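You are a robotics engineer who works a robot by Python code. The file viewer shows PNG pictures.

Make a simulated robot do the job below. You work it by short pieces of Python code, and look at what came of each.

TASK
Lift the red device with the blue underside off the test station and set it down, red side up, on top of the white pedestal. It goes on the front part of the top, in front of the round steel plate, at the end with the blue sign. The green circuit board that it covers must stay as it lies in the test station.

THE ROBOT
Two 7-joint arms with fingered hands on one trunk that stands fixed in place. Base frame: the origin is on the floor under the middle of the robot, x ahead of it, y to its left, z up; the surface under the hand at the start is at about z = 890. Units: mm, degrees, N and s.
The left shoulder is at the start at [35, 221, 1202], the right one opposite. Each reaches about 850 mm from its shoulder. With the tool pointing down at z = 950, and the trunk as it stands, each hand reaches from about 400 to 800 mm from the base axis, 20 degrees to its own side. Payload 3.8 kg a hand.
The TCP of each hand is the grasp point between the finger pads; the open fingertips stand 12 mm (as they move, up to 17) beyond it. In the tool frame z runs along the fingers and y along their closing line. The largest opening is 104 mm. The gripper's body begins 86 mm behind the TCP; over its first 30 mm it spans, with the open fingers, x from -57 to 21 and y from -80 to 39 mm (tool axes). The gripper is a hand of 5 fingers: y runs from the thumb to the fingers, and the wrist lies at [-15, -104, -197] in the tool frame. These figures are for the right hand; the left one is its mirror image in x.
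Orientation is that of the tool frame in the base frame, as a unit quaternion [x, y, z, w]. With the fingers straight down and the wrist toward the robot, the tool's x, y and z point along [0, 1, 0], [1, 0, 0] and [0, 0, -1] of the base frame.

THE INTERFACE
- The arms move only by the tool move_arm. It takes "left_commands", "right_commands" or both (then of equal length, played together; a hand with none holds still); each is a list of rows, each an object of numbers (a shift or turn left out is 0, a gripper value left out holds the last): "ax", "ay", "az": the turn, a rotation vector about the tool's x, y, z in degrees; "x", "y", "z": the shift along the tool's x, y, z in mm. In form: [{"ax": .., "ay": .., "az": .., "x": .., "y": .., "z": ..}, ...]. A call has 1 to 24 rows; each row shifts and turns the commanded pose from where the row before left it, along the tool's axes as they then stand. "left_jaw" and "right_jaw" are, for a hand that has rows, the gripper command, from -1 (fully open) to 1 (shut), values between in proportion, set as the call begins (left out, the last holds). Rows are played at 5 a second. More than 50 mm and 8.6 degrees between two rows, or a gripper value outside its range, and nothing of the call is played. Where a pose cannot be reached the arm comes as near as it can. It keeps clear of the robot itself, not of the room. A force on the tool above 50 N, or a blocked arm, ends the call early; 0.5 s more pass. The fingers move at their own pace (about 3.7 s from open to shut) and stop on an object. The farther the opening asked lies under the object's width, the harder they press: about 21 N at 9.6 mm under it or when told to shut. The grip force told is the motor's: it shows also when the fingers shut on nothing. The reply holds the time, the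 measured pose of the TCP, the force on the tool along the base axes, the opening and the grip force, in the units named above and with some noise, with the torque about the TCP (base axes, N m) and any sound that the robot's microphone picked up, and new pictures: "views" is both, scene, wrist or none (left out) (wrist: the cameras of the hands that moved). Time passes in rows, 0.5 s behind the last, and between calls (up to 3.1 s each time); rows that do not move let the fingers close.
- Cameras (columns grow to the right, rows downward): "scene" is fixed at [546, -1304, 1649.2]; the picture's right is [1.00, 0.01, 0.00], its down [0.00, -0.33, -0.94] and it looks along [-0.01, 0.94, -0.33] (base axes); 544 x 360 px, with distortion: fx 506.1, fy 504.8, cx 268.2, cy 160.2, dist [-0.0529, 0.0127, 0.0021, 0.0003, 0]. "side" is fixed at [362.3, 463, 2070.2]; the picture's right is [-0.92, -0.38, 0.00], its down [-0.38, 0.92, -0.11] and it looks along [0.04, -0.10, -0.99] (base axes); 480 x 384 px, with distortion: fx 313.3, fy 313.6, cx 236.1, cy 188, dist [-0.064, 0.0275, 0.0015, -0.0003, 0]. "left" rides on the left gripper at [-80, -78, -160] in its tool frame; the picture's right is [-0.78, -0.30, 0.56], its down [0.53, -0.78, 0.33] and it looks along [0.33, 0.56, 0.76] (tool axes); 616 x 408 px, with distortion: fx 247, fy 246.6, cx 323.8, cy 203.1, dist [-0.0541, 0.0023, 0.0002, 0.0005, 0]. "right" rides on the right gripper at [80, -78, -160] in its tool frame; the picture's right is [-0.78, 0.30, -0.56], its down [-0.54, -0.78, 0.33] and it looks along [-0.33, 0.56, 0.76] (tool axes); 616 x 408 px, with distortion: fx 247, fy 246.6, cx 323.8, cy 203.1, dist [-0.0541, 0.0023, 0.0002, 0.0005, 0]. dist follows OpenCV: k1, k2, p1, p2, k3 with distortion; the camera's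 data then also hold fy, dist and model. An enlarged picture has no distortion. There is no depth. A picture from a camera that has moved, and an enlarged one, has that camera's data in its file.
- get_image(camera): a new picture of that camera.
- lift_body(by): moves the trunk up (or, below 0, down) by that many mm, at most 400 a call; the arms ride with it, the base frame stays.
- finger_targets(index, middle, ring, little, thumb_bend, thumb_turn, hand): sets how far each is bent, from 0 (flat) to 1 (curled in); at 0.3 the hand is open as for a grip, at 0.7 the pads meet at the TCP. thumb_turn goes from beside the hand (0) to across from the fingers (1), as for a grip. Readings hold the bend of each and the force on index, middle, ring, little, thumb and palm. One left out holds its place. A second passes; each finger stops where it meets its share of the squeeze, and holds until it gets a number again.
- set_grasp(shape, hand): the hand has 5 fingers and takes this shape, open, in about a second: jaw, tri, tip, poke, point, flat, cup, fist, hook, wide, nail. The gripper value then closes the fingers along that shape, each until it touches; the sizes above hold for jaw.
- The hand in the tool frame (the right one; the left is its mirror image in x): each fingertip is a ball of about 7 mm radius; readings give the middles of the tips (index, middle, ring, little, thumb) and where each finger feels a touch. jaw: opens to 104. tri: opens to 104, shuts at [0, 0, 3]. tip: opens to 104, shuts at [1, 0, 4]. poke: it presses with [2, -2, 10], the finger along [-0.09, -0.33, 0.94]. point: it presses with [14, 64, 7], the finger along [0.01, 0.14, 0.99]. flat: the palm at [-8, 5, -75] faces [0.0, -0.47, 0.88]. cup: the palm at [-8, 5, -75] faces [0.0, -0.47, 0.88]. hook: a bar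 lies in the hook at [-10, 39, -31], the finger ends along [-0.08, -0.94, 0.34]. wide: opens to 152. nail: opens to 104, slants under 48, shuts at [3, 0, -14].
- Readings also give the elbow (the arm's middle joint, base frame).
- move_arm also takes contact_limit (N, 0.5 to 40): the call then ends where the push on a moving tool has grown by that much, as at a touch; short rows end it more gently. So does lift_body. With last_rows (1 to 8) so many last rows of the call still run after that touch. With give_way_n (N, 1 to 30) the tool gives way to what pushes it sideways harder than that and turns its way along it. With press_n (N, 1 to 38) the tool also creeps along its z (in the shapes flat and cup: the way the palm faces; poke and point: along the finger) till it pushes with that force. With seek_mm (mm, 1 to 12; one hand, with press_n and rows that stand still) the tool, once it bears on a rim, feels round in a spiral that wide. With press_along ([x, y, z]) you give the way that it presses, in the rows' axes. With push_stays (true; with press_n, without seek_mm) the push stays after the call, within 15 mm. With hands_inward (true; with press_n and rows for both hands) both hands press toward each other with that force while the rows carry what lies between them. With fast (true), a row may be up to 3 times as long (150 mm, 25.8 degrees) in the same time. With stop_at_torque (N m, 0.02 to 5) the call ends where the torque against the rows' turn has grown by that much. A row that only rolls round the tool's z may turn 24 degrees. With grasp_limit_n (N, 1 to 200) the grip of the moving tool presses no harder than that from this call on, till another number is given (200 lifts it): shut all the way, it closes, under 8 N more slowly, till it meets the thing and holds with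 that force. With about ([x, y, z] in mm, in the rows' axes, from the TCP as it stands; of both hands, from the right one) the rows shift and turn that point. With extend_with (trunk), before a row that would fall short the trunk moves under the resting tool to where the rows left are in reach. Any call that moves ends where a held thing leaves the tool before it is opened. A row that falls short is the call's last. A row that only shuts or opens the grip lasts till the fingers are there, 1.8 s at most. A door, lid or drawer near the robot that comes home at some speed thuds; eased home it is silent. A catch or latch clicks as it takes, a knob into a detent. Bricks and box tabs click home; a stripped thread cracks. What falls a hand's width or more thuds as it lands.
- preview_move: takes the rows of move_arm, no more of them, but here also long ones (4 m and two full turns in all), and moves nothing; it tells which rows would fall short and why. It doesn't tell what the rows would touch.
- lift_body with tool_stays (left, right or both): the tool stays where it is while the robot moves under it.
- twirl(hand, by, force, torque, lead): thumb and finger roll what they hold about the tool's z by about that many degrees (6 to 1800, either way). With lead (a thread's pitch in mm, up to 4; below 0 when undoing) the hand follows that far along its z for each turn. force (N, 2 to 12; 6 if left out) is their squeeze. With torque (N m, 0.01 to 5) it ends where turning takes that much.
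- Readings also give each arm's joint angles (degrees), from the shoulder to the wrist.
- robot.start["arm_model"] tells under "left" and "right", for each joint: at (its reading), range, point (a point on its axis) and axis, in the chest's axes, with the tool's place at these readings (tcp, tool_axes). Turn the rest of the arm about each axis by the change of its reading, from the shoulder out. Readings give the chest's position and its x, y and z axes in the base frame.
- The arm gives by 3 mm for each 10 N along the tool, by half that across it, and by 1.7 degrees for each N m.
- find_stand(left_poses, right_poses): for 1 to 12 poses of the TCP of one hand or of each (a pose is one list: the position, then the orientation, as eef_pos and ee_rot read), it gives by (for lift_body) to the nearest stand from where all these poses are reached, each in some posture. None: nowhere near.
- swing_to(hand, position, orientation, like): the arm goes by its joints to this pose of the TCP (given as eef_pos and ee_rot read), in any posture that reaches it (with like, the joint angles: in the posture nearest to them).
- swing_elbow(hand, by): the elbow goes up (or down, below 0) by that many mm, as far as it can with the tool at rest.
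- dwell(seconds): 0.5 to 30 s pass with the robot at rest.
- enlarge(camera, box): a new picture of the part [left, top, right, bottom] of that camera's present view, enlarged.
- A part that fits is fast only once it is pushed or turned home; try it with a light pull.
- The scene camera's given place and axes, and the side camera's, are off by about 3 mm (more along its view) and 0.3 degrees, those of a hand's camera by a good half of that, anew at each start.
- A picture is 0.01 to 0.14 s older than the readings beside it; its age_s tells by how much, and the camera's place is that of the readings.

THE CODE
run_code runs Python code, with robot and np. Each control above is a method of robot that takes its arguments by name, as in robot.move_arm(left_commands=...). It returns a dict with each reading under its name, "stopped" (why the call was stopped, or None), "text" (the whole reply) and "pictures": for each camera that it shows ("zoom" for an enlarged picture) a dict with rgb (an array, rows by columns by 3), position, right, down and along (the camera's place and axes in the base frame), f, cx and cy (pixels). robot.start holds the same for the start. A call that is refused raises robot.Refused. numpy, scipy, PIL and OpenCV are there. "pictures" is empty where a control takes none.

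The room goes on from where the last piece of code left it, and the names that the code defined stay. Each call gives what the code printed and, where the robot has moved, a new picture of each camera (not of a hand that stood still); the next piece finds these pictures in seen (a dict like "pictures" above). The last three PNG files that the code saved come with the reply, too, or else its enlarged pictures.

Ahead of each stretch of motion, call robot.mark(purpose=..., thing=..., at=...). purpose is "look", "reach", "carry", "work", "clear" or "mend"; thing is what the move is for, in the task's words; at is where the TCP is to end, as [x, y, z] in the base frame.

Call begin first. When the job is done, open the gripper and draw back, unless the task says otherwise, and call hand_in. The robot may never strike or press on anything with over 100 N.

Request:
begin()

```text
The code runs in /workdir/runs/start0.
time: 0.0
left_eef_pos: [346.2, 460.6, 1231.9]
left_ee_rot: [0.707, 0.707, 0.0, 0.001]
left_wrist_force: [-0.4, 0.5, -0.8]
left_torque: [0.0, -0.03, 0.0]
left_grip_width: 103.7
left_grasp_force: 0.0
left_shape: jaw
left_bend: [0.3, 0.3, 0.3, 0.3, 0.3, 0.97]
left_finger forces: [0.0, 0.0, 0.0, 0.1, 0.1, 0.0]
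left_fingertips: [[-5.6, 58.1, 2.0], [11.0, 59.1, 3.7], [28.8, 59.6, -0.4], [42.7, 58.0, -18.7], [-0.2, -58.6, 2.1]]
left_joint angles: [-10.9, 79.5, 66.6, 111.4, 88.9, -104.7, 12.0]
left_elbow: [42.5, 512.2, 1173.0]
right_eef_pos: [422.9, 83.0, 1301.5]
right_ee_rot: [0.707, 0.707, 0.001, -0.001]
right_wrist_force: [-0.2, -0.1, 0.3]
right_torque: [-0.02, 0.04, -0.02]
right_grip_width: 103.6
right_grasp_force: 0.2
right_shape: jaw
right_bend: [0.3, 0.3, 0.3, 0.3, 0.3, 0.97]
right_finger forces: [0.1, 0.0, 0.0, 0.0, 0.0, 0.1]
right_fingertips: [[6.0, 58.0, 3.2], [-11.0, 58.6, 3.8], [-27.4, 59.5, -1.0], [-42.8, 56.7, -19.4], [0.0, -58.6, 2.3]]
right_joint angles: [132.4, 9.0, -79.8, 84.1, -90.7, 100.2, -104.9]
right_elbow: [263.2, -236.4, 1385.0]
trunk travel left (down, up): [-277.0, 179.0]
chest position: [-4.1, -0.2, 1205.7]
chest axes: [[0.9963, 0.0, -0.086], [0.0, 1.0, -0.0001], [0.086, 0.0001, 0.9963]]
at 0 s; pictures: scene, right, left, side
```

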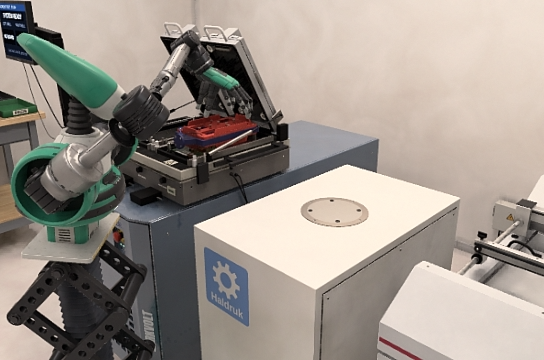

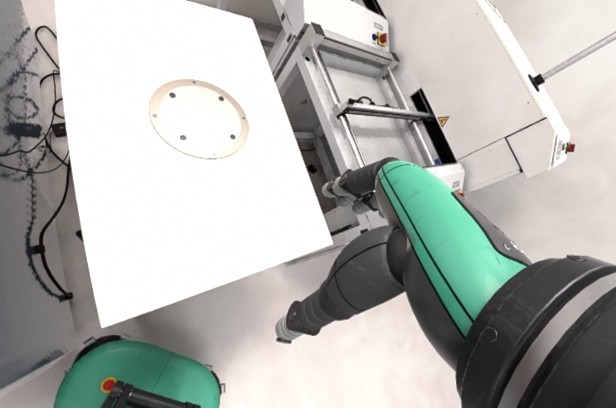

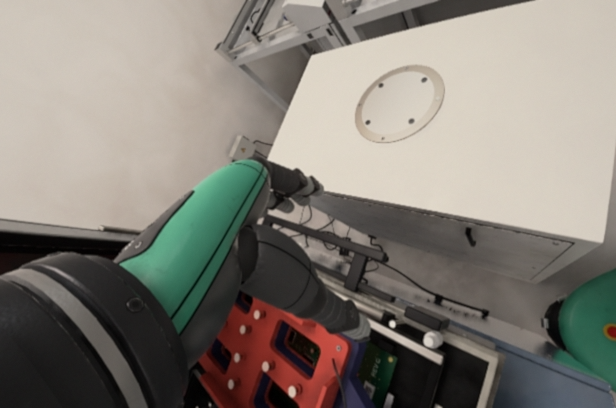

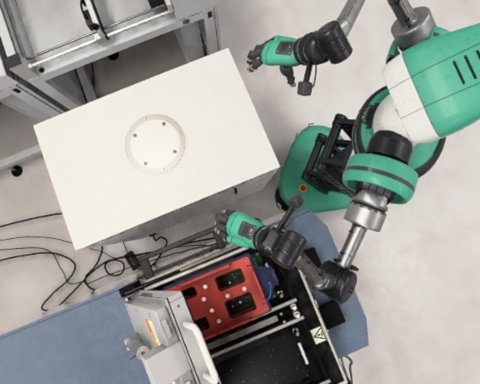

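```python
import numpy as np, json
from PIL import Image
print(robot.start.keys())
for k,v in robot.start['pictures'].items():
    print(k,{a:(b if a!='rgb' else b.shape) for a,b in v.items()})
print(robot.start['arm_model'])
z1=robot.enlarge(camera='side',box=[160,220,320,348])
z2=robot.enlarge(camera='scene',box=[150,80,300,180])
z3=robot.enlarge(camera='left',box=[180,250,420,408])
for z in (z1,z2,z3):
    print({a:(b if a!='rgb' else b.shape) for a,b in z['pictures']['zoom'].items()})
```

```text
dict_keys(['stopped', 'text', 'time', 'left_eef_pos', 'left_ee_rot', 'left_wrist_force', 'left_torque', 'left_grip_width', 'left_grasp_force', 'left_shape', 'left_bend', 'left_finger forces', 'left_fingertips', 'left_joint angles', 'left_elbow', 'right_eef_pos', 'right_ee_rot', 'right_wrist_force', 'right_torque', 'right_grip_width', 'right_grasp_force', 'right_shape', 'right_bend', 'right_finger forces', 'right_fingertips', 'right_joint angles', 'right_elbow', 'trunk travel left (down, up)', 'chest position', 'chest axes', 'pictures', 'arm_model'])
scene {'position': array([  546. , -1304. ,  1649.2]), 'right': array([1.    , 0.0076, 0.    ]), 'down': array([ 0.0025, -0.3328, -0.943 ]), 'along': array([-0.0072,  0.943 , -0.3328]), 'f': 506.1, 'cx': 268.2, 'cy': 160.2, 'fy': 504.8, 'dist': array([-0.0529,  0.0127,  0.0021,  0.0003,  0.    ]), 'model': 'radial', 'age_s': 0.096, 'rgb': (360, 544, 3)}
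right {'position': array([ 345.1,  163.3, 1461.2]), 'right': array([ 0.2958, -0.7762,  0.5568]), 'down': array([-0.7761, -0.5351, -0.3337]), 'along': array([ 0.5569, -0.3334, -0.7607]), 'f': 247.0, 'cx': 323.8, 'cy': 203.1, 'fy': 246.6, 'dist': array([-0.0541,  0.0023,  0.0002,  0.0005,  0.    ]), 'model': 'radial', 'age_s': 0.019, 'rgb': (408, 616, 3)}
left {'position': array([ 269.5,  382. , 1393.9]), 'right': array([-0.2968, -0.7753, -0.5574]), 'down': array([-0.7758,  0.5362, -0.3326]), 'along': array([ 0.5567,  0.3338, -0.7607]), 'f': 247.0, 'cx': 323.8, 'cy': 203.1, 'fy': 246.6, 'dist': array([-0.0541,  0.0023,  0.0002,  0.0005,  0.    ]), 'model': 'radial', 'age_s': 0.041, 'rgb': (408, 616, 3)}
side {'position': array([ 362.3,  463. , 2070.2]), 'right': array([-0.9232, -0.3844,  0.    ]), 'down': array([-0.382 ,  0.9175, -0.1105]), 'along': array([ 0.0425, -0.102 , -0.9939]), 'f': 313.3, 'cx': 236.1, 'cy': 188.0, 'fy': 313.6, 'dist': array([-0.064 ,  0.0275,  0.0015, -0.0003,  0.    ]), 'model': 'radial', 'age_s': 0.067, 'rgb': (384, 480, 3)}
{'left': {'at': [-10.88, 79.46, 66.63, 111.36, 88.87, -104.72, 11.99], 'range': [[-66.0, 170.0], [-23.0, 147.0], [-147.0, 147.0], [2.0, 144.0], [-164.0, 164.0], [-115.0, 115.0], [-172.0, 172.0]], 'point': [[39.8, 151.9, 0.3], [39.8, 220.9, 0.3], [36.7, 307.1, -15.4], [46.2, 513.0, -28.1], [107.4, 520.7, 61.8], [226.4, 475.7, 245.0], [263.2, 475.7, 204.1]], 'axis': [[0.0, -1.0, -0.0001], [0.982, 0.0, -0.1886], [0.0345, -0.9832, 0.1795], [0.8279, -0.0725, -0.5562], [-0.5339, 0.2019, -0.8211], [-0.1554, -0.978, -0.1394], [-0.6682, 0.0001, 0.7439]], 'slides': [False, False, False, False, False, False, False], 'tcp': [347.4, 460.7, 57.4], 'tool_axes': [[0.0008, 1.0, 0.0006], [0.9963, -0.0009, 0.086], [0.086, 0.0005, -0.9963]]}, 'right':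 {'at': [132.38, 8.95, -79.76, 84.08, -90.66, 100.21, -104.89], 'range': [[-66.0, 170.0], [-23.0, 147.0], [-147.0, 147.0], [2.0, 144.0], [-164.0, 164.0], [-115.0, 115.0], [-172.0, 172.0]], 'point': [[39.8, -152.3, 0.2], [39.8, -221.3, 0.2], [103.7, -234.9, 58.6], [252.6, -238.0, 201.6], [281.3, -145.7, 252.2], [296.6, 66.3, 319.6], [333.4, 66.4, 278.7]], 'axis': [[0.0, -1.0, -0.0001], [0.6742, 0.0001, -0.7386], [0.7296, -0.1557, 0.6659], [-0.6839, -0.1757, 0.7081], [0.0685, 0.9508, 0.3021], [-0.7185, 0.2571, -0.6462], [0.669, 0.0015, -0.7433]], 'slides': [False, False, False, False, False, False, False], 'tcp': [417.8, 81.6, 132.2], 'tool_axes': [[-0.0009, 1.0, 0.0012], [0.9962, 0.0008, 0.087], [0.087, 0.0013, -0.9962]]}}
{'position': array([ 362.3,  463. , 2070.2]), 'right': array([-0.9232, -0.3844,  0.    ]), 'down': array([-0.382 ,  0.9175, -0.1105]), 'along': array([ 0.0425, -0.102 , -0.9939]), 'f': 921.5, 'cx': 228.0, 'cy': -94.2, 'age_s': 0.067, 'rgb': (384, 480, 3)}
{'position': array([  546. , -1304. ,  1649.2]), 'right': array([1.    , 0.0076, 0.    ]), 'down': array([ 0.0025, -0.3328, -0.943 ]), 'along': array([-0.0072,  0.943 , -0.3328]), 'f': 1800.2, 'cx': 426.5, 'cy': 287.5, 'age_s': 0.096, 'rgb': (358, 544, 3)}
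{'position': array([ 269.5,  382. , 1393.9]), 'right': array([-0.2968, -0.7753, -0.5574]), 'down': array([-0.7758,  0.5362, -0.3326]), 'along': array([ 0.5567,  0.3338, -0.7607]), 'f': 592.2, 'cx': 370.6, 'cy': -113.0, 'age_s': 0.041, 'rgb': (411, 616, 3)}
at 0 s; pictures: 002_zoom.png, 003_zoom.png, 004_zoom.png
```

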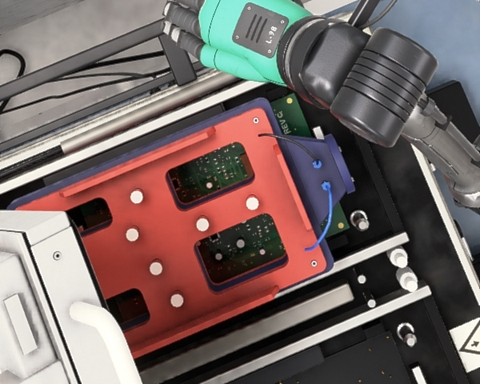

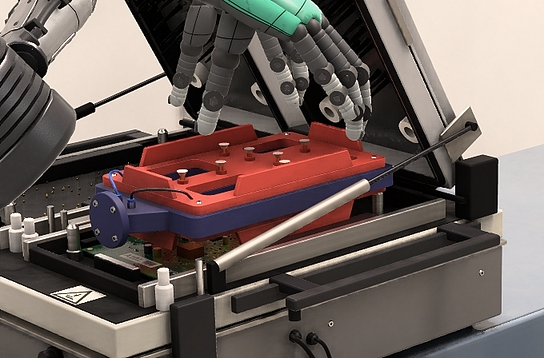

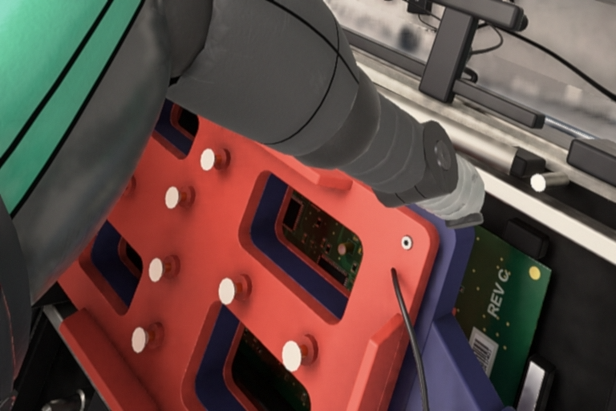

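```python
P={}
def zoom(name,cam,box,scale=2):
    z=robot.enlarge(camera=cam,box=box)['pictures']['zoom']
    P[name]=z
    im=Image.fromarray(z['rgb']); 
    im=im.resize((im.width*scale,im.height*scale),Image.LANCZOS); im.save(name+'.png')
    z['scale']=scale
    return z
zoom('sA','side',[175,240,295,336])
zoom('cA','scene',[168,102,268,168])
zoom('lA','left',[180,270,400,408])
```

```text
at 0 s; pictures: sA.png, cA.png, lA.png
```

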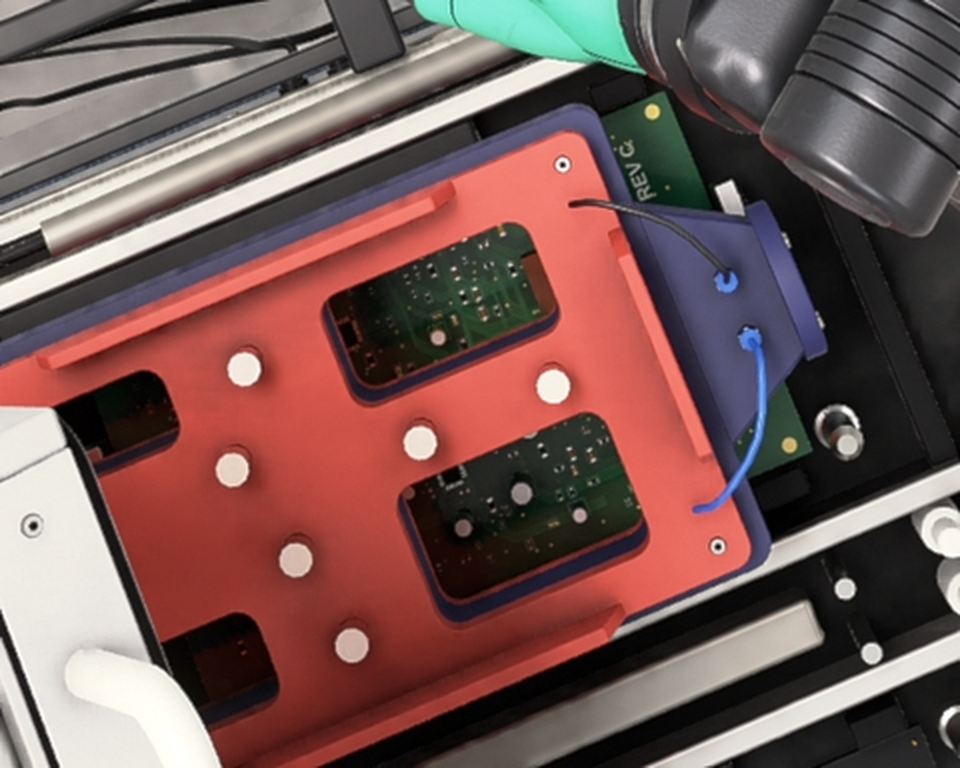

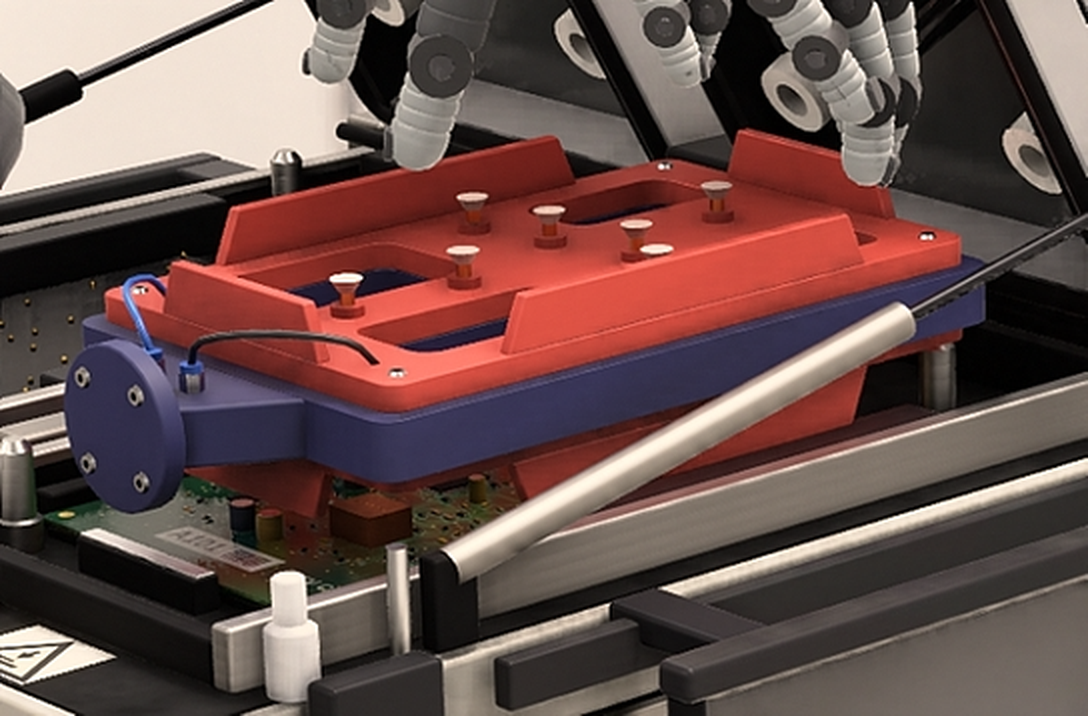

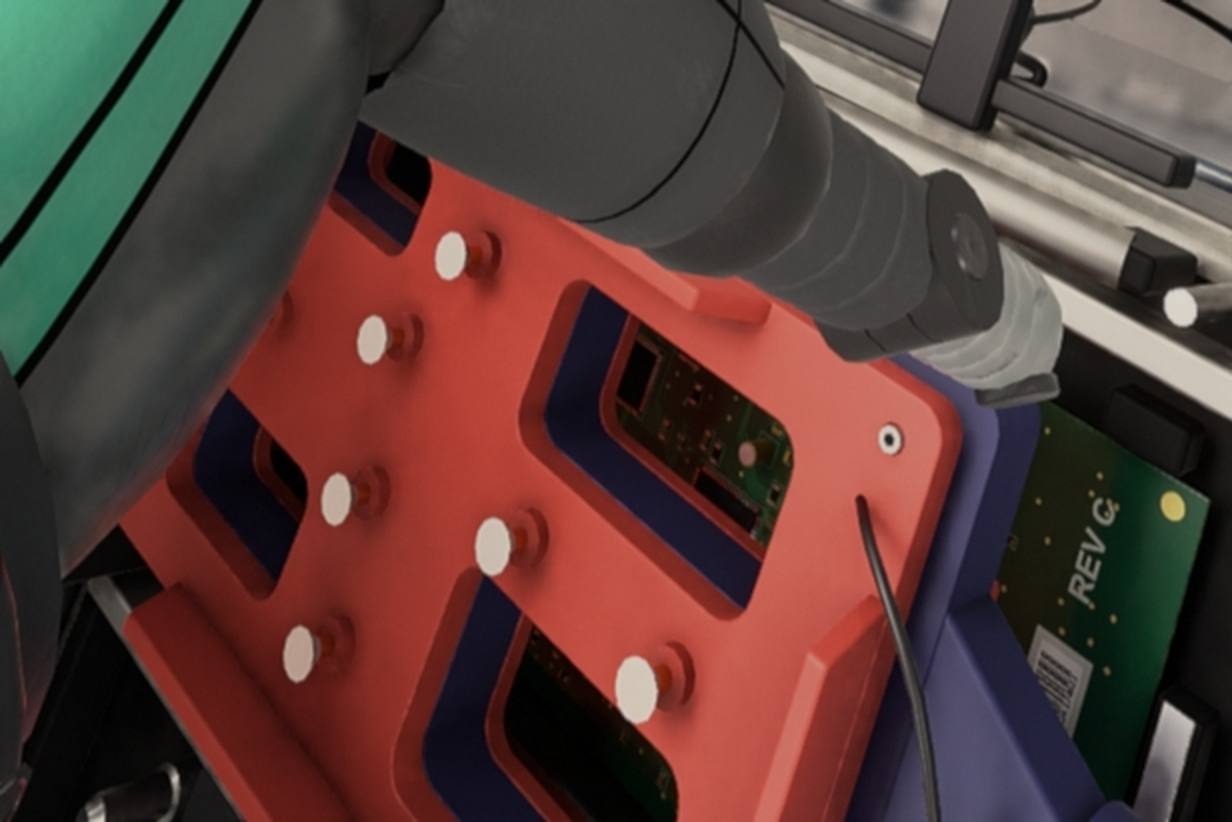

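```python
import cv2
from scipy.spatial.transform import Rotation as Rot
np.set_printoptions(precision=1,suppress=True,linewidth=160)
def ray(c,u,v):
    s=c.get('scale',1)
    u=(u+0.5)/s-0.5; v=(v+0.5)/s-0.5
    fx=c['f'];fy=c.get('fy',fx)
    if c.get('dist') is not None:
        K=np.array([[fx,0,c['cx']],[0,fy,c['cy']],[0,0,1.]])
        x,y=cv2.undistortPoints(np.array([[[u,v]]],float),K,np.array(c['dist'],float))[0,0]
    else: x=(u-c['cx'])/fx;y=(v-c['cy'])/fy
    d=c['right']*x+c['down']*y+c['along']
    return np.array(c['position'],float),d/np.linalg.norm(d)
def proj(c,p):
    p=np.array(p,float)-c['position']
    x=p@c['right']/(p@c['along']);y=p@c['down']/(p@c['along'])
    if c.get('dist') is not None:
        k1,k2,p1,p2,k3=c['dist'];r2=x*x+y*y;k=1+k1*r2+k2*r2*r2
        x,y=x*k+2*p1*x*y+p2*(r2+2*x*x),y*k+p1*(r2+2*y*y)+2*p2*x*y
    s=c.get('scale',1)
    return np.array([(c['f']*x+c['cx']+0.5)*s-0.5,(c.get('fy',c['f'])*y+c['cy']+0.5)*s-0.5])
def tri(*obs):
    A=np.zeros((3,3));b=np.zeros(3);R=[]
    for n,u,v in obs:
        o,d=ray(P[n],u,v);M=np.eye(3)-np.outer(d,d);A+=M;b+=M@o;R.append((o,M))
    p=np.linalg.solve(A,b)
    return p,np.array([np.linalg.norm(M@(p-o)) for o,M in R])
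def onz(n,u,v,z):
    o,d=ray(P[n],u,v);return o+d*(z-o[2])/d[2]
for k,v in robot.start['pictures'].items(): P[k+'0']=v
F={'screwNR':[('sA',562,164),('cA',397,373),('lA',889,439)],
'screwNL':[('sA',717,546),('cA',141,290)],
'cup1':[('sA',553,386),('cA',345,278),('lA',636,689)],
'cup2':[('sA',420,442),('cA',463,251),('lA',493,545)],
'cupa':[('sA',244,368),('cA',656,249),('lA',451,255)],
'cupb':[('sA',232,469),('cA',636,225),('lA',373,339)],
'cupc':[('sA',295,560),('cA',548,211),('lA',337,499)],
'cupd':[('sA',351,645),('cA',472,198),('lA',299,654)],
'ribR_near_top':[('sA',436,200),('cA',522,292),('lA',697,297)],
'ribR_far_top':[('sA',46,361),('cA',843,213)],
'ribN_R_top':[('sA',626,258),('cA',311,303),('lA',815,660)],
'ribN_L_top':[('sA',705,458),('cA',177,263)],
'ribL_near_top':[('sA',609,632),('cA',234,207)],
'pcbdot':[('sA',652,111),('lA',1172,506)],
'pcbcorner':[('sA',663,91),('lA',1208,497)],
'conn1':[('sA',726,281),('cA',191,368)],
}
for k,o in F.items(): print(k,*tri(*o))
```

```text
screwNR [ 289.5  561.8 1091. ] [3.5 4.9 5.5]
screwNL [ 178.3  669.2 1087.9] [2.8 2.8]
cup1 [ 261.8  637.8 1105. ] [3.1 5.5 5.5]
cup2 [ 300.8  675.8 1105.3] [2.7 5.6 5.4]
cupa [ 373.   675.8 1106.4] [2.7 5.5 4.9]
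cupb [ 362.5  711.7 1106. ] [2.6 5.6 4.9]
cupc [ 327.3  733.1 1105.7] [2.7 5.9 5.1]
cupd [ 295.7  753.7 1105.3] [2.8 6.  5.3]
ribR_near_top [ 331.2  589.6 1113.4] [2.4 4.4 4.9]
ribR_far_top [ 441.7  699.3 1111. ] [3.9 3.9]
ribN_R_top [ 256.   582.8 1110.8] [3.  4.2 5.4]
ribN_L_top [ 198.2  637.1 1107.5] [2.7 2.7]
ribL_near_top [ 208.1  709.2 1109.5] [2.7 2.7]
pcbdot [ 260.6  530.2 1036. ] [0.7 0.7]
pcbcorner [ 259.6  520.9 1035.5] [0.5 0.5]
conn1 [ 212.1  575.8 1085.5] [2.7 2.7]
at 0 s; pictures: none, as the robot has not moved
```

```python
zoom('sP','side',[20,40,290,256])
zoom('cP','scene',[185,150,475,342])
zoom('cL','scene',[100,10,320,156])
None
```

```text
at 0 s; pictures: sP.png, cP.png, cL.png
```

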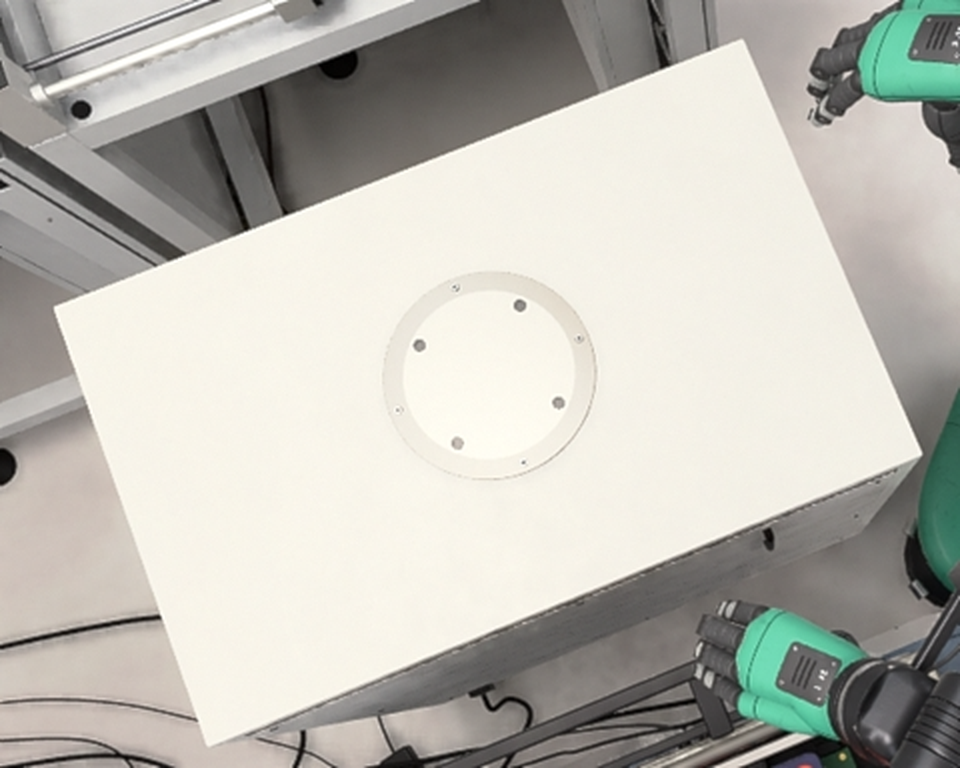

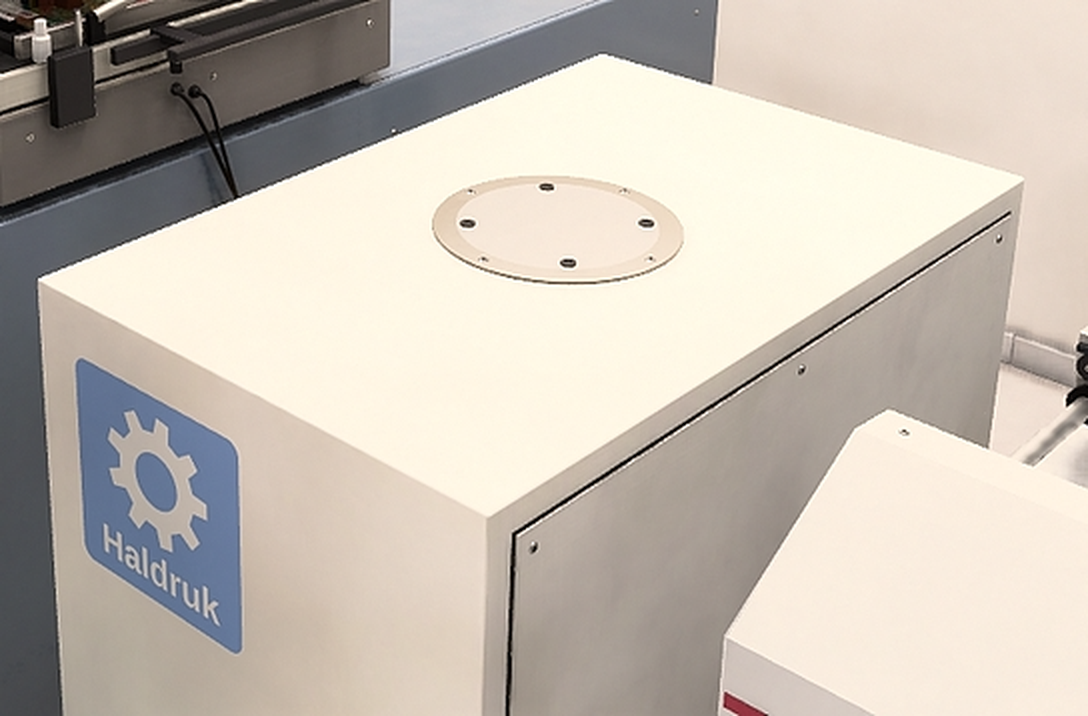

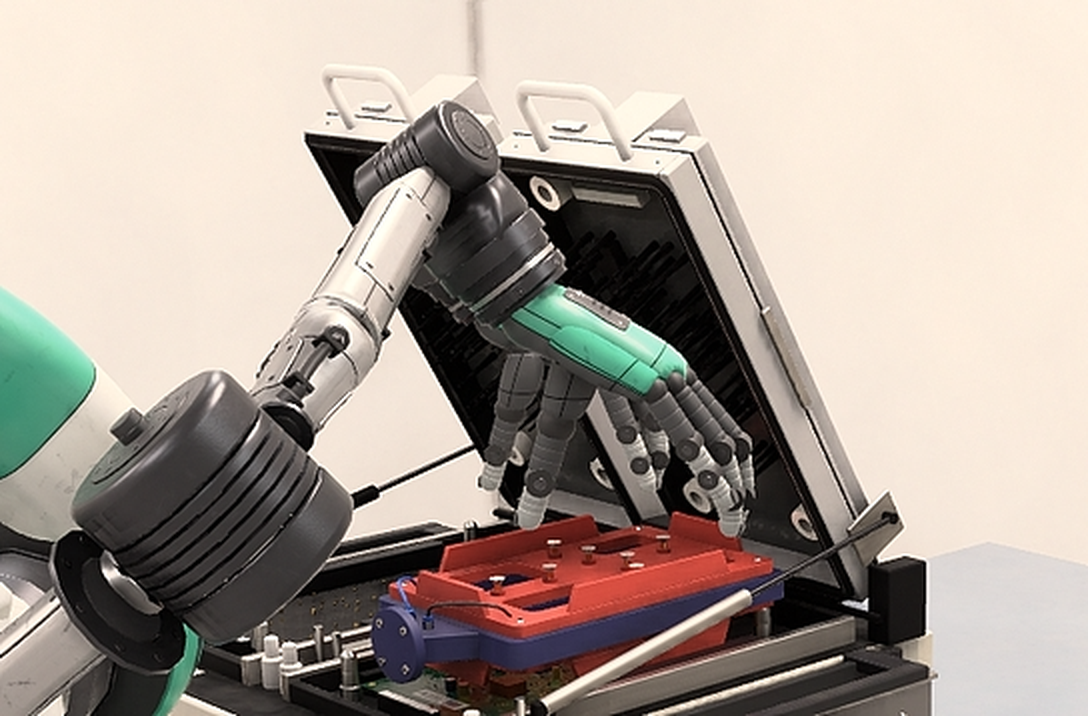

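```python
zoom('sS','side',[110,190,352,384])
zoom('rP','right',[0,0,520,344])
zoom('lP','left',[230,0,616,256])
None
```

```text
at 0 s; pictures: sS.png, rP.png, lP.png
```

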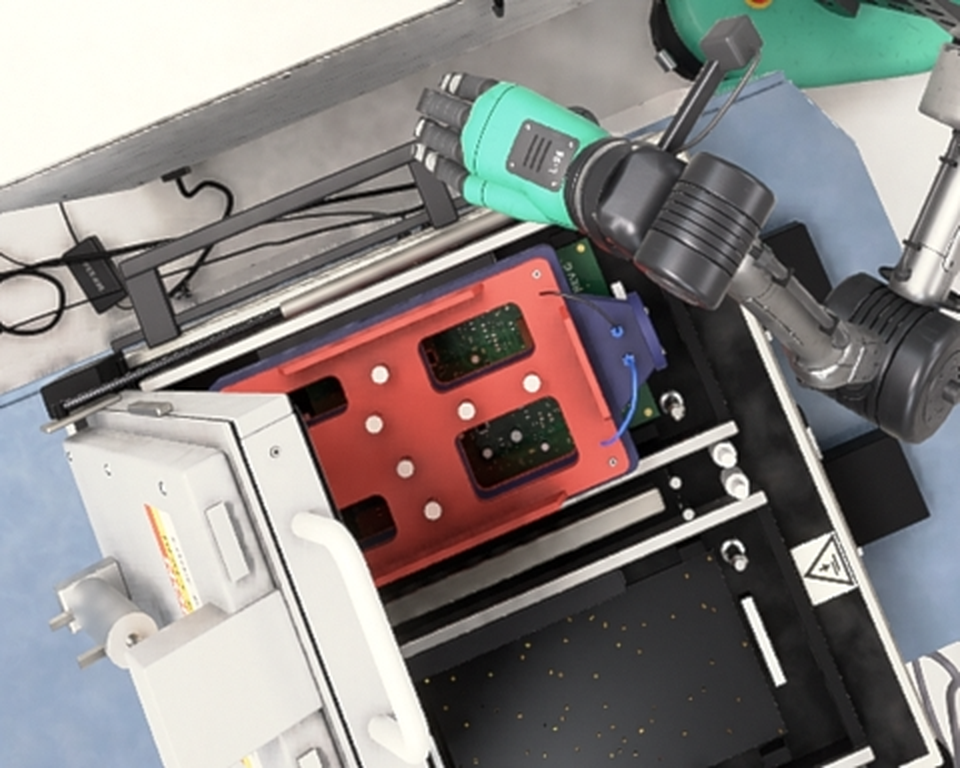

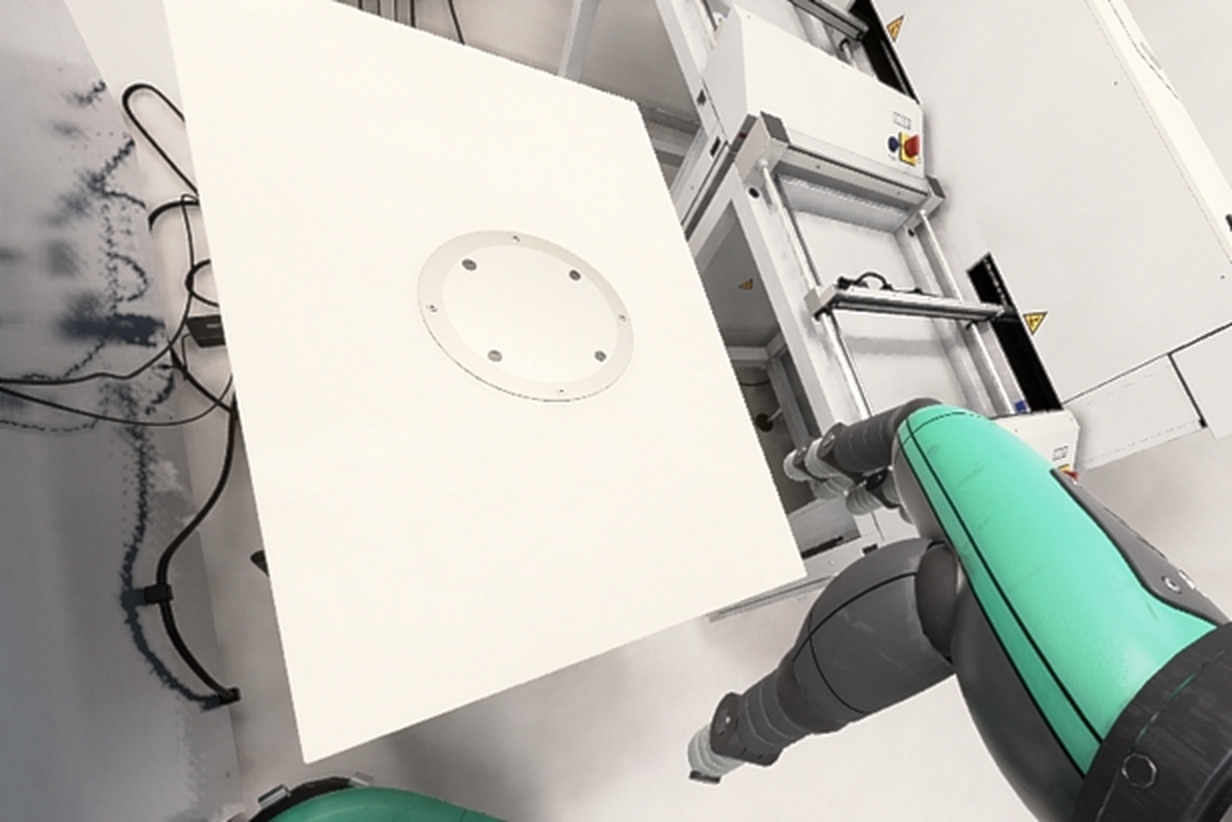

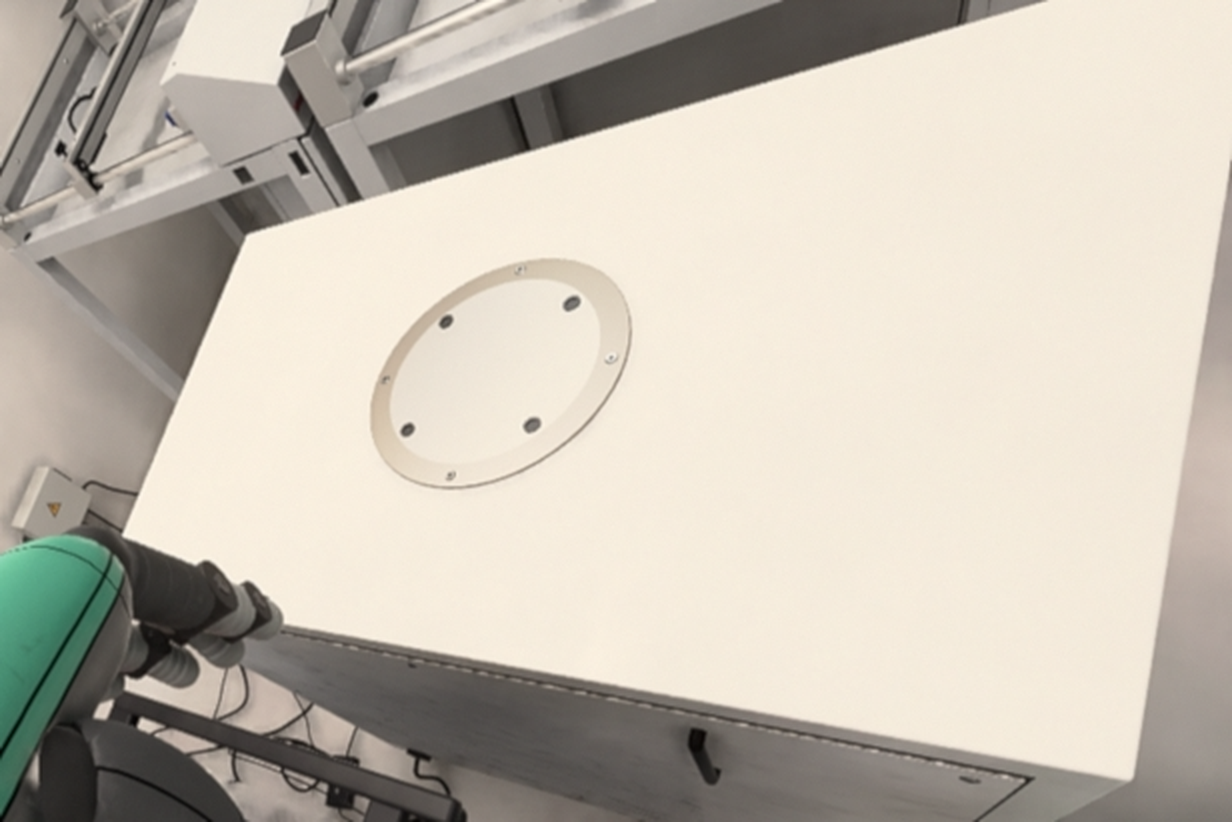

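```python
F.update({
'pedNL':[('sP',921,455),('cP',39,280),('rP',305,763),('lP',1134,779)],
'pedNR':[('sP',742,39),('cP',488,518),('rP',806,572)],
'pedFR':[('sP',54,307),('cP',1023,177),('rP',636,102),('lP',247,235)],
'pedFL':[('sP',208,747),('cP',603,54)],
'hNL':[('sP',558.5,402.5),('cP',467,223),('rP',495,356),('lP',532,425)],
'hNR':[('sP',520,305.5),('cP',568,262.5),('rP',600,356),('lP',572,302.5)],
'hFR':[('sP',419.5,345),('cP',646,223),('rP',574,275),('lP',446,321.5)],
'hFL':[('sP',457.5,443),('cP',546,187),('rP',469,264.5),('lP',407.5,429.5)],
'lidscrew':[('sS',275,452),('cL',658,162)],
})
for k,o in F.items(): print(k,*tri(*o))
from scipy.optimize import least_squares
import copy
P0=copy.deepcopy(P)
def camof(n): return {'s':'side','c':'scene','l':'left','r':'right'}[n[0]] if not n.endswith('0') else n[:-1]
cams=['side','scene','left','right']
def applyc(x):
    for n in P0:
        i=cams.index(camof(n));R=Rot.from_rotvec(np.radians(x[6*i+3:6*i+6])).as_matrix()
        P[n]['position']=P0[n]['position']+x[6*i:6*i+3]
        for a in('right','down','along'):P[n][a]=R@P0[n][a]
good=[k for k in F if not k.startswith('rib') and k not in('conn1',)]
def res(x):
    applyc(x);r=[]
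    for k in good:
        p,_=tri(*F[k])
        for n,u,v in F[k]: r+=list((proj(P[n],p)-[u,v])/1.2)
    sig=np.array([3,3,4,.3,.3,.3, 3,4,3,.3,.3,.3]+[1.8,1.8,1.8,.18,.18,.18]*2)
    return np.r_[r,x/sig]
sol=least_squares(res,np.zeros(24),loss='soft_l1');XC=sol.x;applyc(XC)
print(np.round(XC.reshape(4,6),2).tolist())
for k,o in F.items(): print(k,*tri(*o))
```

```text
screwNR [ 289.5  561.8 1091. ] [3.5 4.9 5.5]
screwNL [ 178.3  669.2 1087.9] [2.8 2.8]
cup1 [ 261.8  637.8 1105. ] [3.1 5.5 5.5]
cup2 [ 300.8  675.8 1105.3] [2.7 5.6 5.4]
cupa [ 373.   675.8 1106.4] [2.7 5.5 4.9]
cupb [ 362.5  711.7 1106. ] [2.6 5.6 4.9]
cupc [ 327.3  733.1 1105.7] [2.7 5.9 5.1]
cupd [ 295.7  753.7 1105.3] [2.8 6.  5.3]
ribR_near_top [ 331.2  589.6 1113.4] [2.4 4.4 4.9]
ribR_far_top [ 441.7  699.3 1111. ] [3.9 3.9]
ribN_R_top [ 256.   582.8 1110.8] [3.  4.2 5.4]
ribN_L_top [ 198.2  637.1 1107.5] [2.7 2.7]
ribL_near_top [ 208.1  709.2 1109.5] [2.7 2.7]
pcbdot [ 260.6  530.2 1036. ] [0.7 0.7]
pcbcorner [ 259.6  520.9 1035.5] [0.5 0.5]
conn1 [ 212.1  575.8 1085.5] [2.7 2.7]
pedNL [288.8 205.9 887.1] [4.7 2.5 5.9 0.8]
pedNR [ 663.9 -166.5  887.6] [6.  2.4 6.8]
pedFR [1248.3  425.4  896.5] [4.9 3.1 5.7 1.8]
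pedFL [878.2 791.9 891.9] [1.6 1.6]
hNL [681.9 308.2 898.5] [4.9 3.8 4.8 2.6]
hNR [766.8 223.5 898.7] [4.6 3.1 5.5 2.4]
hFR [850.9 308.3 899.3] [5.1 3.6 5.9 2.5]
hFL [766.  392.6 899.5] [4.9 4.4 5.4 2.8]
lidscrew [ 400.5  656.8 1436.7] [4.2 4.2]
[[-0.97, 1.24, 2.87, 0.37, -0.04, 0.04], [0.02, 2.41, 1.56, 0.09, 0.29, -0.26], [-0.23, 0.04, -1.57, 0.26, 0.03, 0.13], [0.59, -0.99, 0.21, -0.06, -0.02, -0.1]]
screwNR [ 290.9  566.5 1094.1] [0.2 0.1 0.3]
screwNL [ 181.1  676.5 1094.1] [0.1 0.1]
cup1 [ 263.2  642.9 1107.8] [0.2 0.2 0.1]
cup2 [ 302.2  681.8 1107.4] [0.1 0.  0.1]
cupa [ 374.8  682.4 1107.6] [0.1 0.1 0.1]
cupb [ 364.3  718.6 1107.2] [0.  0.  0.1]
cupc [ 328.8  740.1 1107.2] [0.2 0.3 0.1]
cupd [ 297.1  760.5 1107.1] [0.2 0.2 0.1]
ribR_near_top [ 332.6  594.9 1115.5] [0.9 0.9 0.4]
ribR_far_top [ 444.6  707.3 1114.7] [0.5 0.5]
ribN_R_top [ 257.5  587.3 1114.1] [1.  0.9 0.1]
ribN_L_top [ 201.   644.3 1113.5] [0.1 0.1]
ribL_near_top [ 211.   716.3 1115.6] [0.4 0.4]
pcbdot [ 258.7  539.4 1017.3] [0.1 0.1]
pcbcorner [ 257.7  530.  1016. ] [0.1 0.1]
conn1 [ 214.7  583.3 1091.2] [0.1 0.1]
pedNL [289.8 210.2 890.4] [1.  0.4 0.7 0.8]
pedNR [ 664.  -162.3  889. ] [1.1 0.9 1.9]
pedFR [1254.7  429.9  892.8] [0.5 0.7 0.9 0.8]
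pedFL [883.2 803.2 890.9] [0.7 0.7]
hNL [683.7 312.  897.6] [0.3 0.4 0.8 0.6]
hNR [768.6 227.1 897.5] [0.3 0.6 0.7 0.2]
hFR [853.7 312.1 897.3] [0.3 0.2 0.5 0.2]
hFL [768.6 396.8 897.7] [0.2 0.2 0.2 0.5]
lidscrew [ 404.   662.4 1441.5] [0. 0.]
at 0 s; pictures: none, as the robot has not moved
```

```python
def addpic(name,z,scale=1):
    z=dict(z);z['scale']=scale
    P0[name]=copy.deepcopy(z);P[name]=copy.deepcopy(z)
    cam=camof(name)
    if cam in('side','scene'):
        i=cams.index(cam);R=Rot.from_rotvec(np.radians(XC[6*i+3:6*i+6])).as_matrix()
        P[name]['position']=z['position']+XC[6*i:6*i+3]
        for a in('right','down','along'):P[name][a]=R@z[a]
    else:
        i=cams.index(cam);R=Rot.from_rotvec(np.radians(XC[6*i+3:6*i+6])).as_matrix()
        c0=P0[cam+'0'];A0=np.c_[c0['right'],c0['down'],c0['along']];A=np.c_[z['right'],z['down'],z['along']]
        T=A@A0.T
        P[name]['position']=z['position']+T@XC[6*i:6*i+3]
        for a in('right','down','along'):P[name][a]=T@R@T.T@z[a]
def zoom(name,cam,box,scale=2):
    z=robot.enlarge(camera=cam,box=box)['pictures']['zoom']
    addpic(name,z,scale)
    im=Image.fromarray(z['rgb']);im.resize((im.width*scale,im.height*scale),Image.LANCZOS).save(name+'.png')
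zoom('cB','scene',[166,116,226,156])
zoom('cC','scene',[215,105,295,158])
zoom('sB','side',[235,245,305,301])
O=np.array([236,621.5,0]);U=np.array([1,1,0])/2**.5;W=np.array([-1,1,0])/2**.5;Z=np.array([0,0,1.])
S=np.c_[U,W,Z]
def tod(p):return S.T@(np.array(p)-O)
def frd(q):return O+S@np.array(q,float)
for k,o in F.items(): print(k,tod(tri(*o)[0]))
for k,(u,v) in {'winR far right':(322,297),'winR near right':(522,217),'winR near left':(563,325),'winR far left':(362,408),'winL far right':(393,492),'winL near right':(602,407),'winL near left':(655,545),'winL far left':(447,628),'red NR':(583,124),'red NL':(758,565),'winFR near right':(166,366),'winFR near left':(187,441),'winFL near right':(257,607),'winFL near left':(286,701)}.items():
    print(k,tod(onz('sA',u,v,1094)))
for k,(u,v) in {'screwFR':(927,236),'screwFL':(664,167),'redFRcorner':(961,236)}.items(): print(k,tod(onz('cA',u,v,1094)))
```

```text
screwNR [  -0.1  -77.7 1094.1]
screwNL [   0.1   77.7 1094.1]
cup1 [  34.4   -4.1 1107.8]
cup2 [  89.5   -4.2 1107.4]
cupa [ 141.2  -55.1 1107.6]
cupb [ 159.4  -22.  1107.2]
cupc [ 149.5   18.2 1107.2]
cupd [ 141.5   55.1 1107.1]
ribR_near_top [  49.5  -87.2 1115.5]
ribR_far_top [ 208.2  -86.8 1114.7]
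ribN_R_top [  -9.   -39.3 1114.1]
ribN_L_top [  -8.7   40.9 1113.5]
ribL_near_top [  49.4   84.7 1115.6]
pcbdot [ -42.   -74.1 1017.3]
pcbcorner [ -49.4  -80.1 1016. ]
conn1 [ -42.1  -11.9 1091.2]
pedNL [-252.8 -328.9  890.4]
pedNR [-251.6 -856.9  889. ]
pedFR [ 584.8 -855.8  892.8]
pedFL [ 586.1 -329.2  890.9]
hNL [  97.7 -535.4  897.6]
hNR [  97.7 -655.5  897.5]
hFR [ 218.  -655.6  897.3]
hFL [ 217.7 -535.5  897.7]
lidscrew [ 147.7  -89.9 1441.5]
winR far right [ 105.6  -66.5 1094. ]
winR near right [  22.1  -65.1 1094. ]
winR near left [  23.   -21.1 1094. ]
winR far left [ 106.9  -21.8 1094. ]
winL far right [ 107.7   11.9 1094. ]
winL near right [  20.9   13.1 1094. ]
winL near left [  21.9   68.4 1094. ]
winL far left [ 107.5   66.5 1094. ]
red NR [ -13.6  -89.  1094. ]
red NL [ -11.8   90.3 1094. ]
winFR near right [ 171.2  -65.3 1094. ]
winFR near left [ 174.1  -36.  1094. ]
winFL near right [ 172.    31.7 1094. ]
winFL near left [ 174.6   68.  1094. ]
screwFR [ 259.1  -77.9 1094. ]
screwFL [ 257.8   77.  1094. ]
redFRcorner [ 268.3  -87.3 1094. ]
at 0 s; pictures: cB.png, cC.png, sB.png
```

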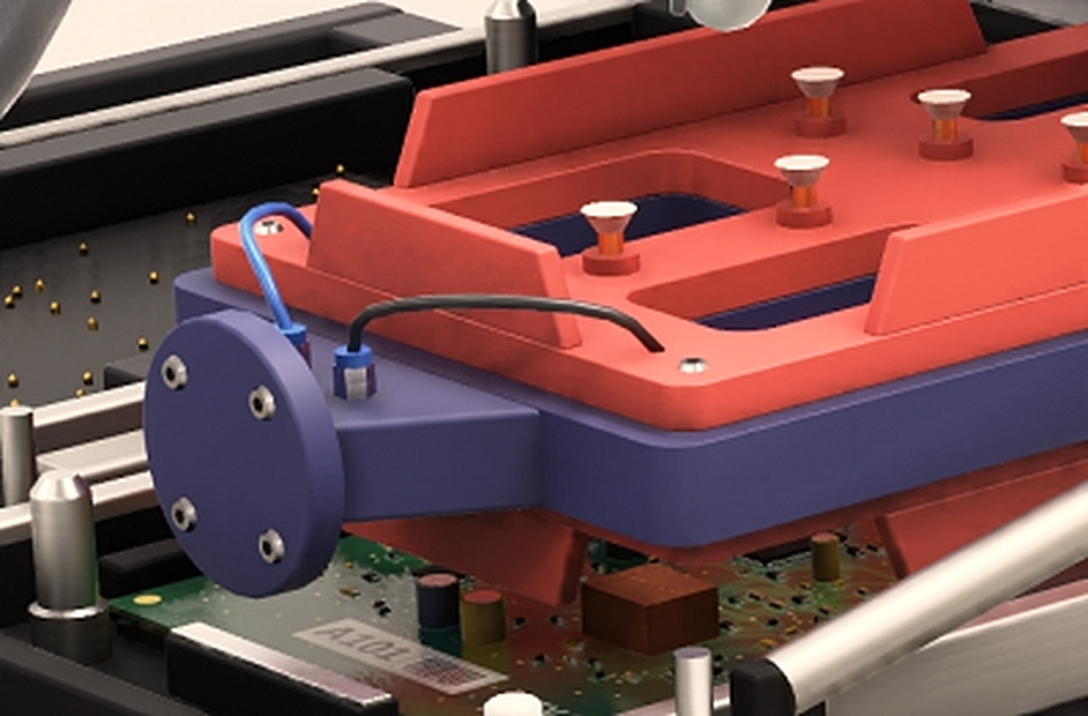

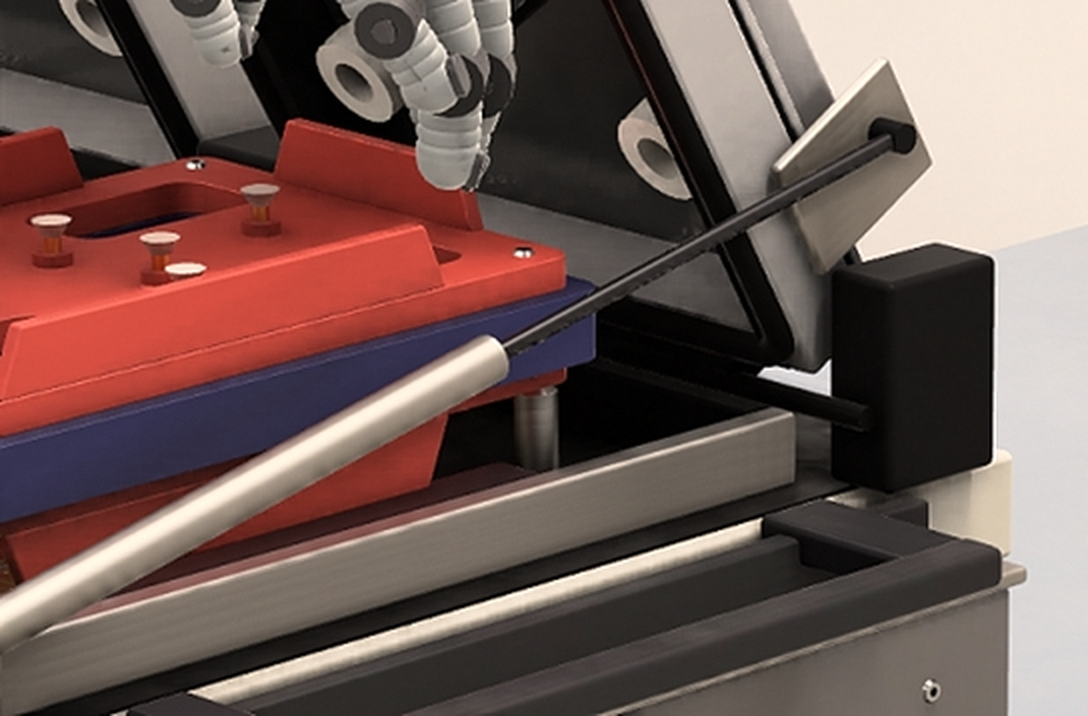

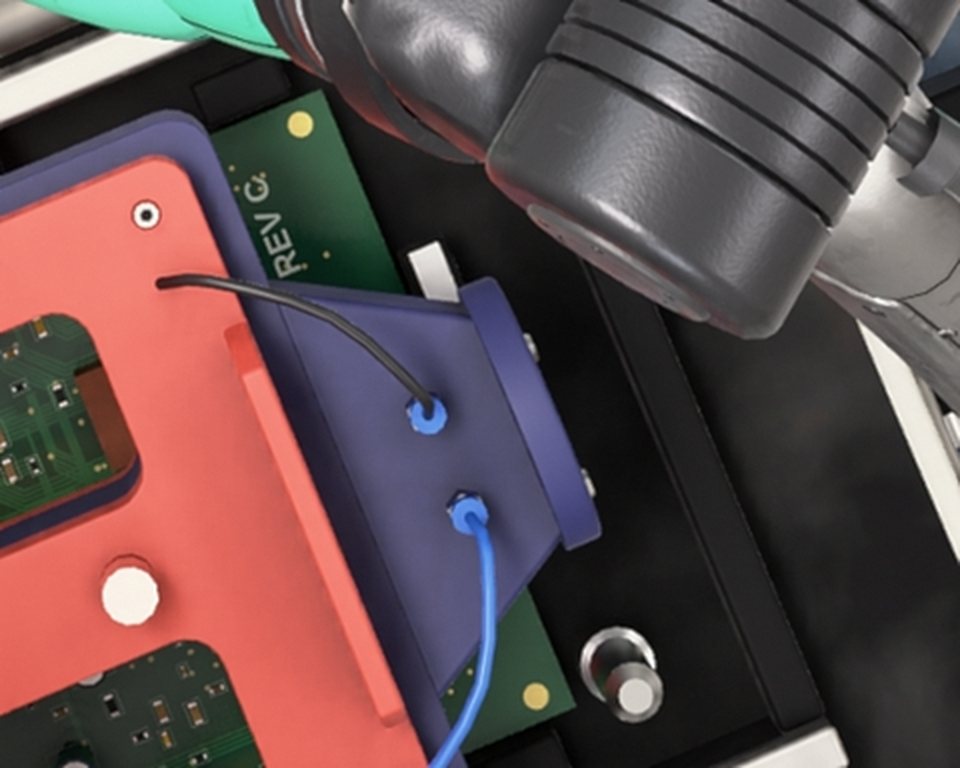

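```python
def onp(n,u,v,ax,val):
    o,d=ray(P[n],u,v);o=tod(o);d=S.T@d;return o+d*(val-o[ax])/d[ax]
print('red side top/bot',onp('cB',900,350,1,-88),onp('cB',900,380,1,-88))
print('blue side top/bot',onp('cB',900,390,1,-94),onp('cB',900,492,1,-94))
print('lower rib near top',onp('cB',886,516,1,-88),'far top/bot',onp('cC',446,413,1,-88),onp('cC',430,487,1,-88))
print('near lower rib R top/bot',onp('cB',574,532,0,-11),onp('cB',560,605,0,-11))
print('flange bolts',[ (tod(tri(a,b)[0]),tri(a,b)[1]) for a,b in [(('cB',261,402),('sB',533,346)),(('cB',173,372),('sB',590,482))]])
for u,v in [(215,312),(250,597),(144,420),(310,490)]:print('flange',onp('cB',u,v,0,-69))
print('neck',onp('sB',283,307,2,1083),onp('sB',470,320,2,1083),onp('sB',560,540,2,1083),onp('sB',440,695,2,1083))
print('lid corner', [ (tod(tri(a,b)[0]),tri(a,b)[1]) for a,b in [(('sS',288,395),('cL',668,178)),(('sS',232,418),('cL',695,150)),(('sS',222,421),('cL',706,140)),(('sS',284,308),('cC',503,355)),(('sS',62,412),('cC',897,137)),(('sB',633,695),('cB',58,472)),(('sS',305,526),('cL',626,157))]])
for u,v in [(668,178),(858,598),(760,390)]:print('lid edge',onp('cL',u,v,1,-125))
print('strut low',onp('cA',450,565,1,-140))
print('far rib',onp('cC',290,122,0,264),onp('cC',478,228,0,264))
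print('cup7',onp('cC',259,190,2,1107.3))
print('far windows',onp('cC',461,256,2,1094),onp('cC',180,182,2,1094),onp('cC',38,212,2,1094))
print('rail',onp('sS',736,425,2,1040),onp('sS',141,385,2,1040),onp('cC',793,412,2,1040))
```

```text
red side top/bot [  49.   -88.  1088.9] [  48.6  -88.  1082.1]
blue side top/bot [  43.7  -94.  1082.2] [  42.6  -94.  1059.1]
lower rib near top [  43.1  -88.  1052.1] far top/bot [ 216.7  -88.  1053. ] [ 209.4  -88.  1030.7]
near lower rib R top/bot [ -11.   -46.7 1051.6] [ -11.   -40.1 1033.2]
flange bolts [(array([ -70.3,  -16.3, 1087.8]), array([0.4, 0.4])), (array([ -70.3,   16.4, 1087.7]), array([0.5, 0.5]))]
flange [ -69.    -0.1 1104.4]
flange [ -69.    -6.1 1040.9]
flange [ -69.    30.  1073.6]
flange [ -69.   -31.4 1070.9]
neck [ -21.2  -45.  1083. ] [ -59.7  -26.  1083. ] [ -59.5   27.  1083. ] [ -20.8   48.2 1083. ]
lid corner [(array([ 135.1, -113.2, 1431.8]), array([1.7, 1.7])), (array([ 160.6, -116.3, 1451.3]), array([2.1, 2.1])), (array([ 165.8, -119.5, 1458.3]), array([4.8, 4.8])), (array([ 199. , -130.1, 1083.3]), array([2.2, 2.2])), (array([ 377. , -124.1, 1117. ]), array([1.7, 1.7])), (array([ -63. ,   73.8, 1050.7]), array([0.5, 0.5])), (array([ 146.9,  -51.3, 1442.6]), array([0.5, 0.5]))]
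lid edge [ 127.  -125.  1433.5]
lid edge [ 335.5 -125.  1053.4]
lid edge [ 221.1 -125.  1254.7]
strut low [ -28.4 -140.  1043.3]
far rib [ 264.    35.8 1114.8] [ 264.   -52.6 1096.1]
cup7 [ 219.    -0.3 1107.3]
far windows [ 242.8  -67.7 1094. ] [ 241.2   64.4 1094. ] [ 185.1   68.2 1094. ]
rail [-104.6  104.6 1040. ] [ 339.5 -112.4 1040. ] [ 323.  -133.2 1040. ]
at 0 s; pictures: none, as the robot has not moved
```

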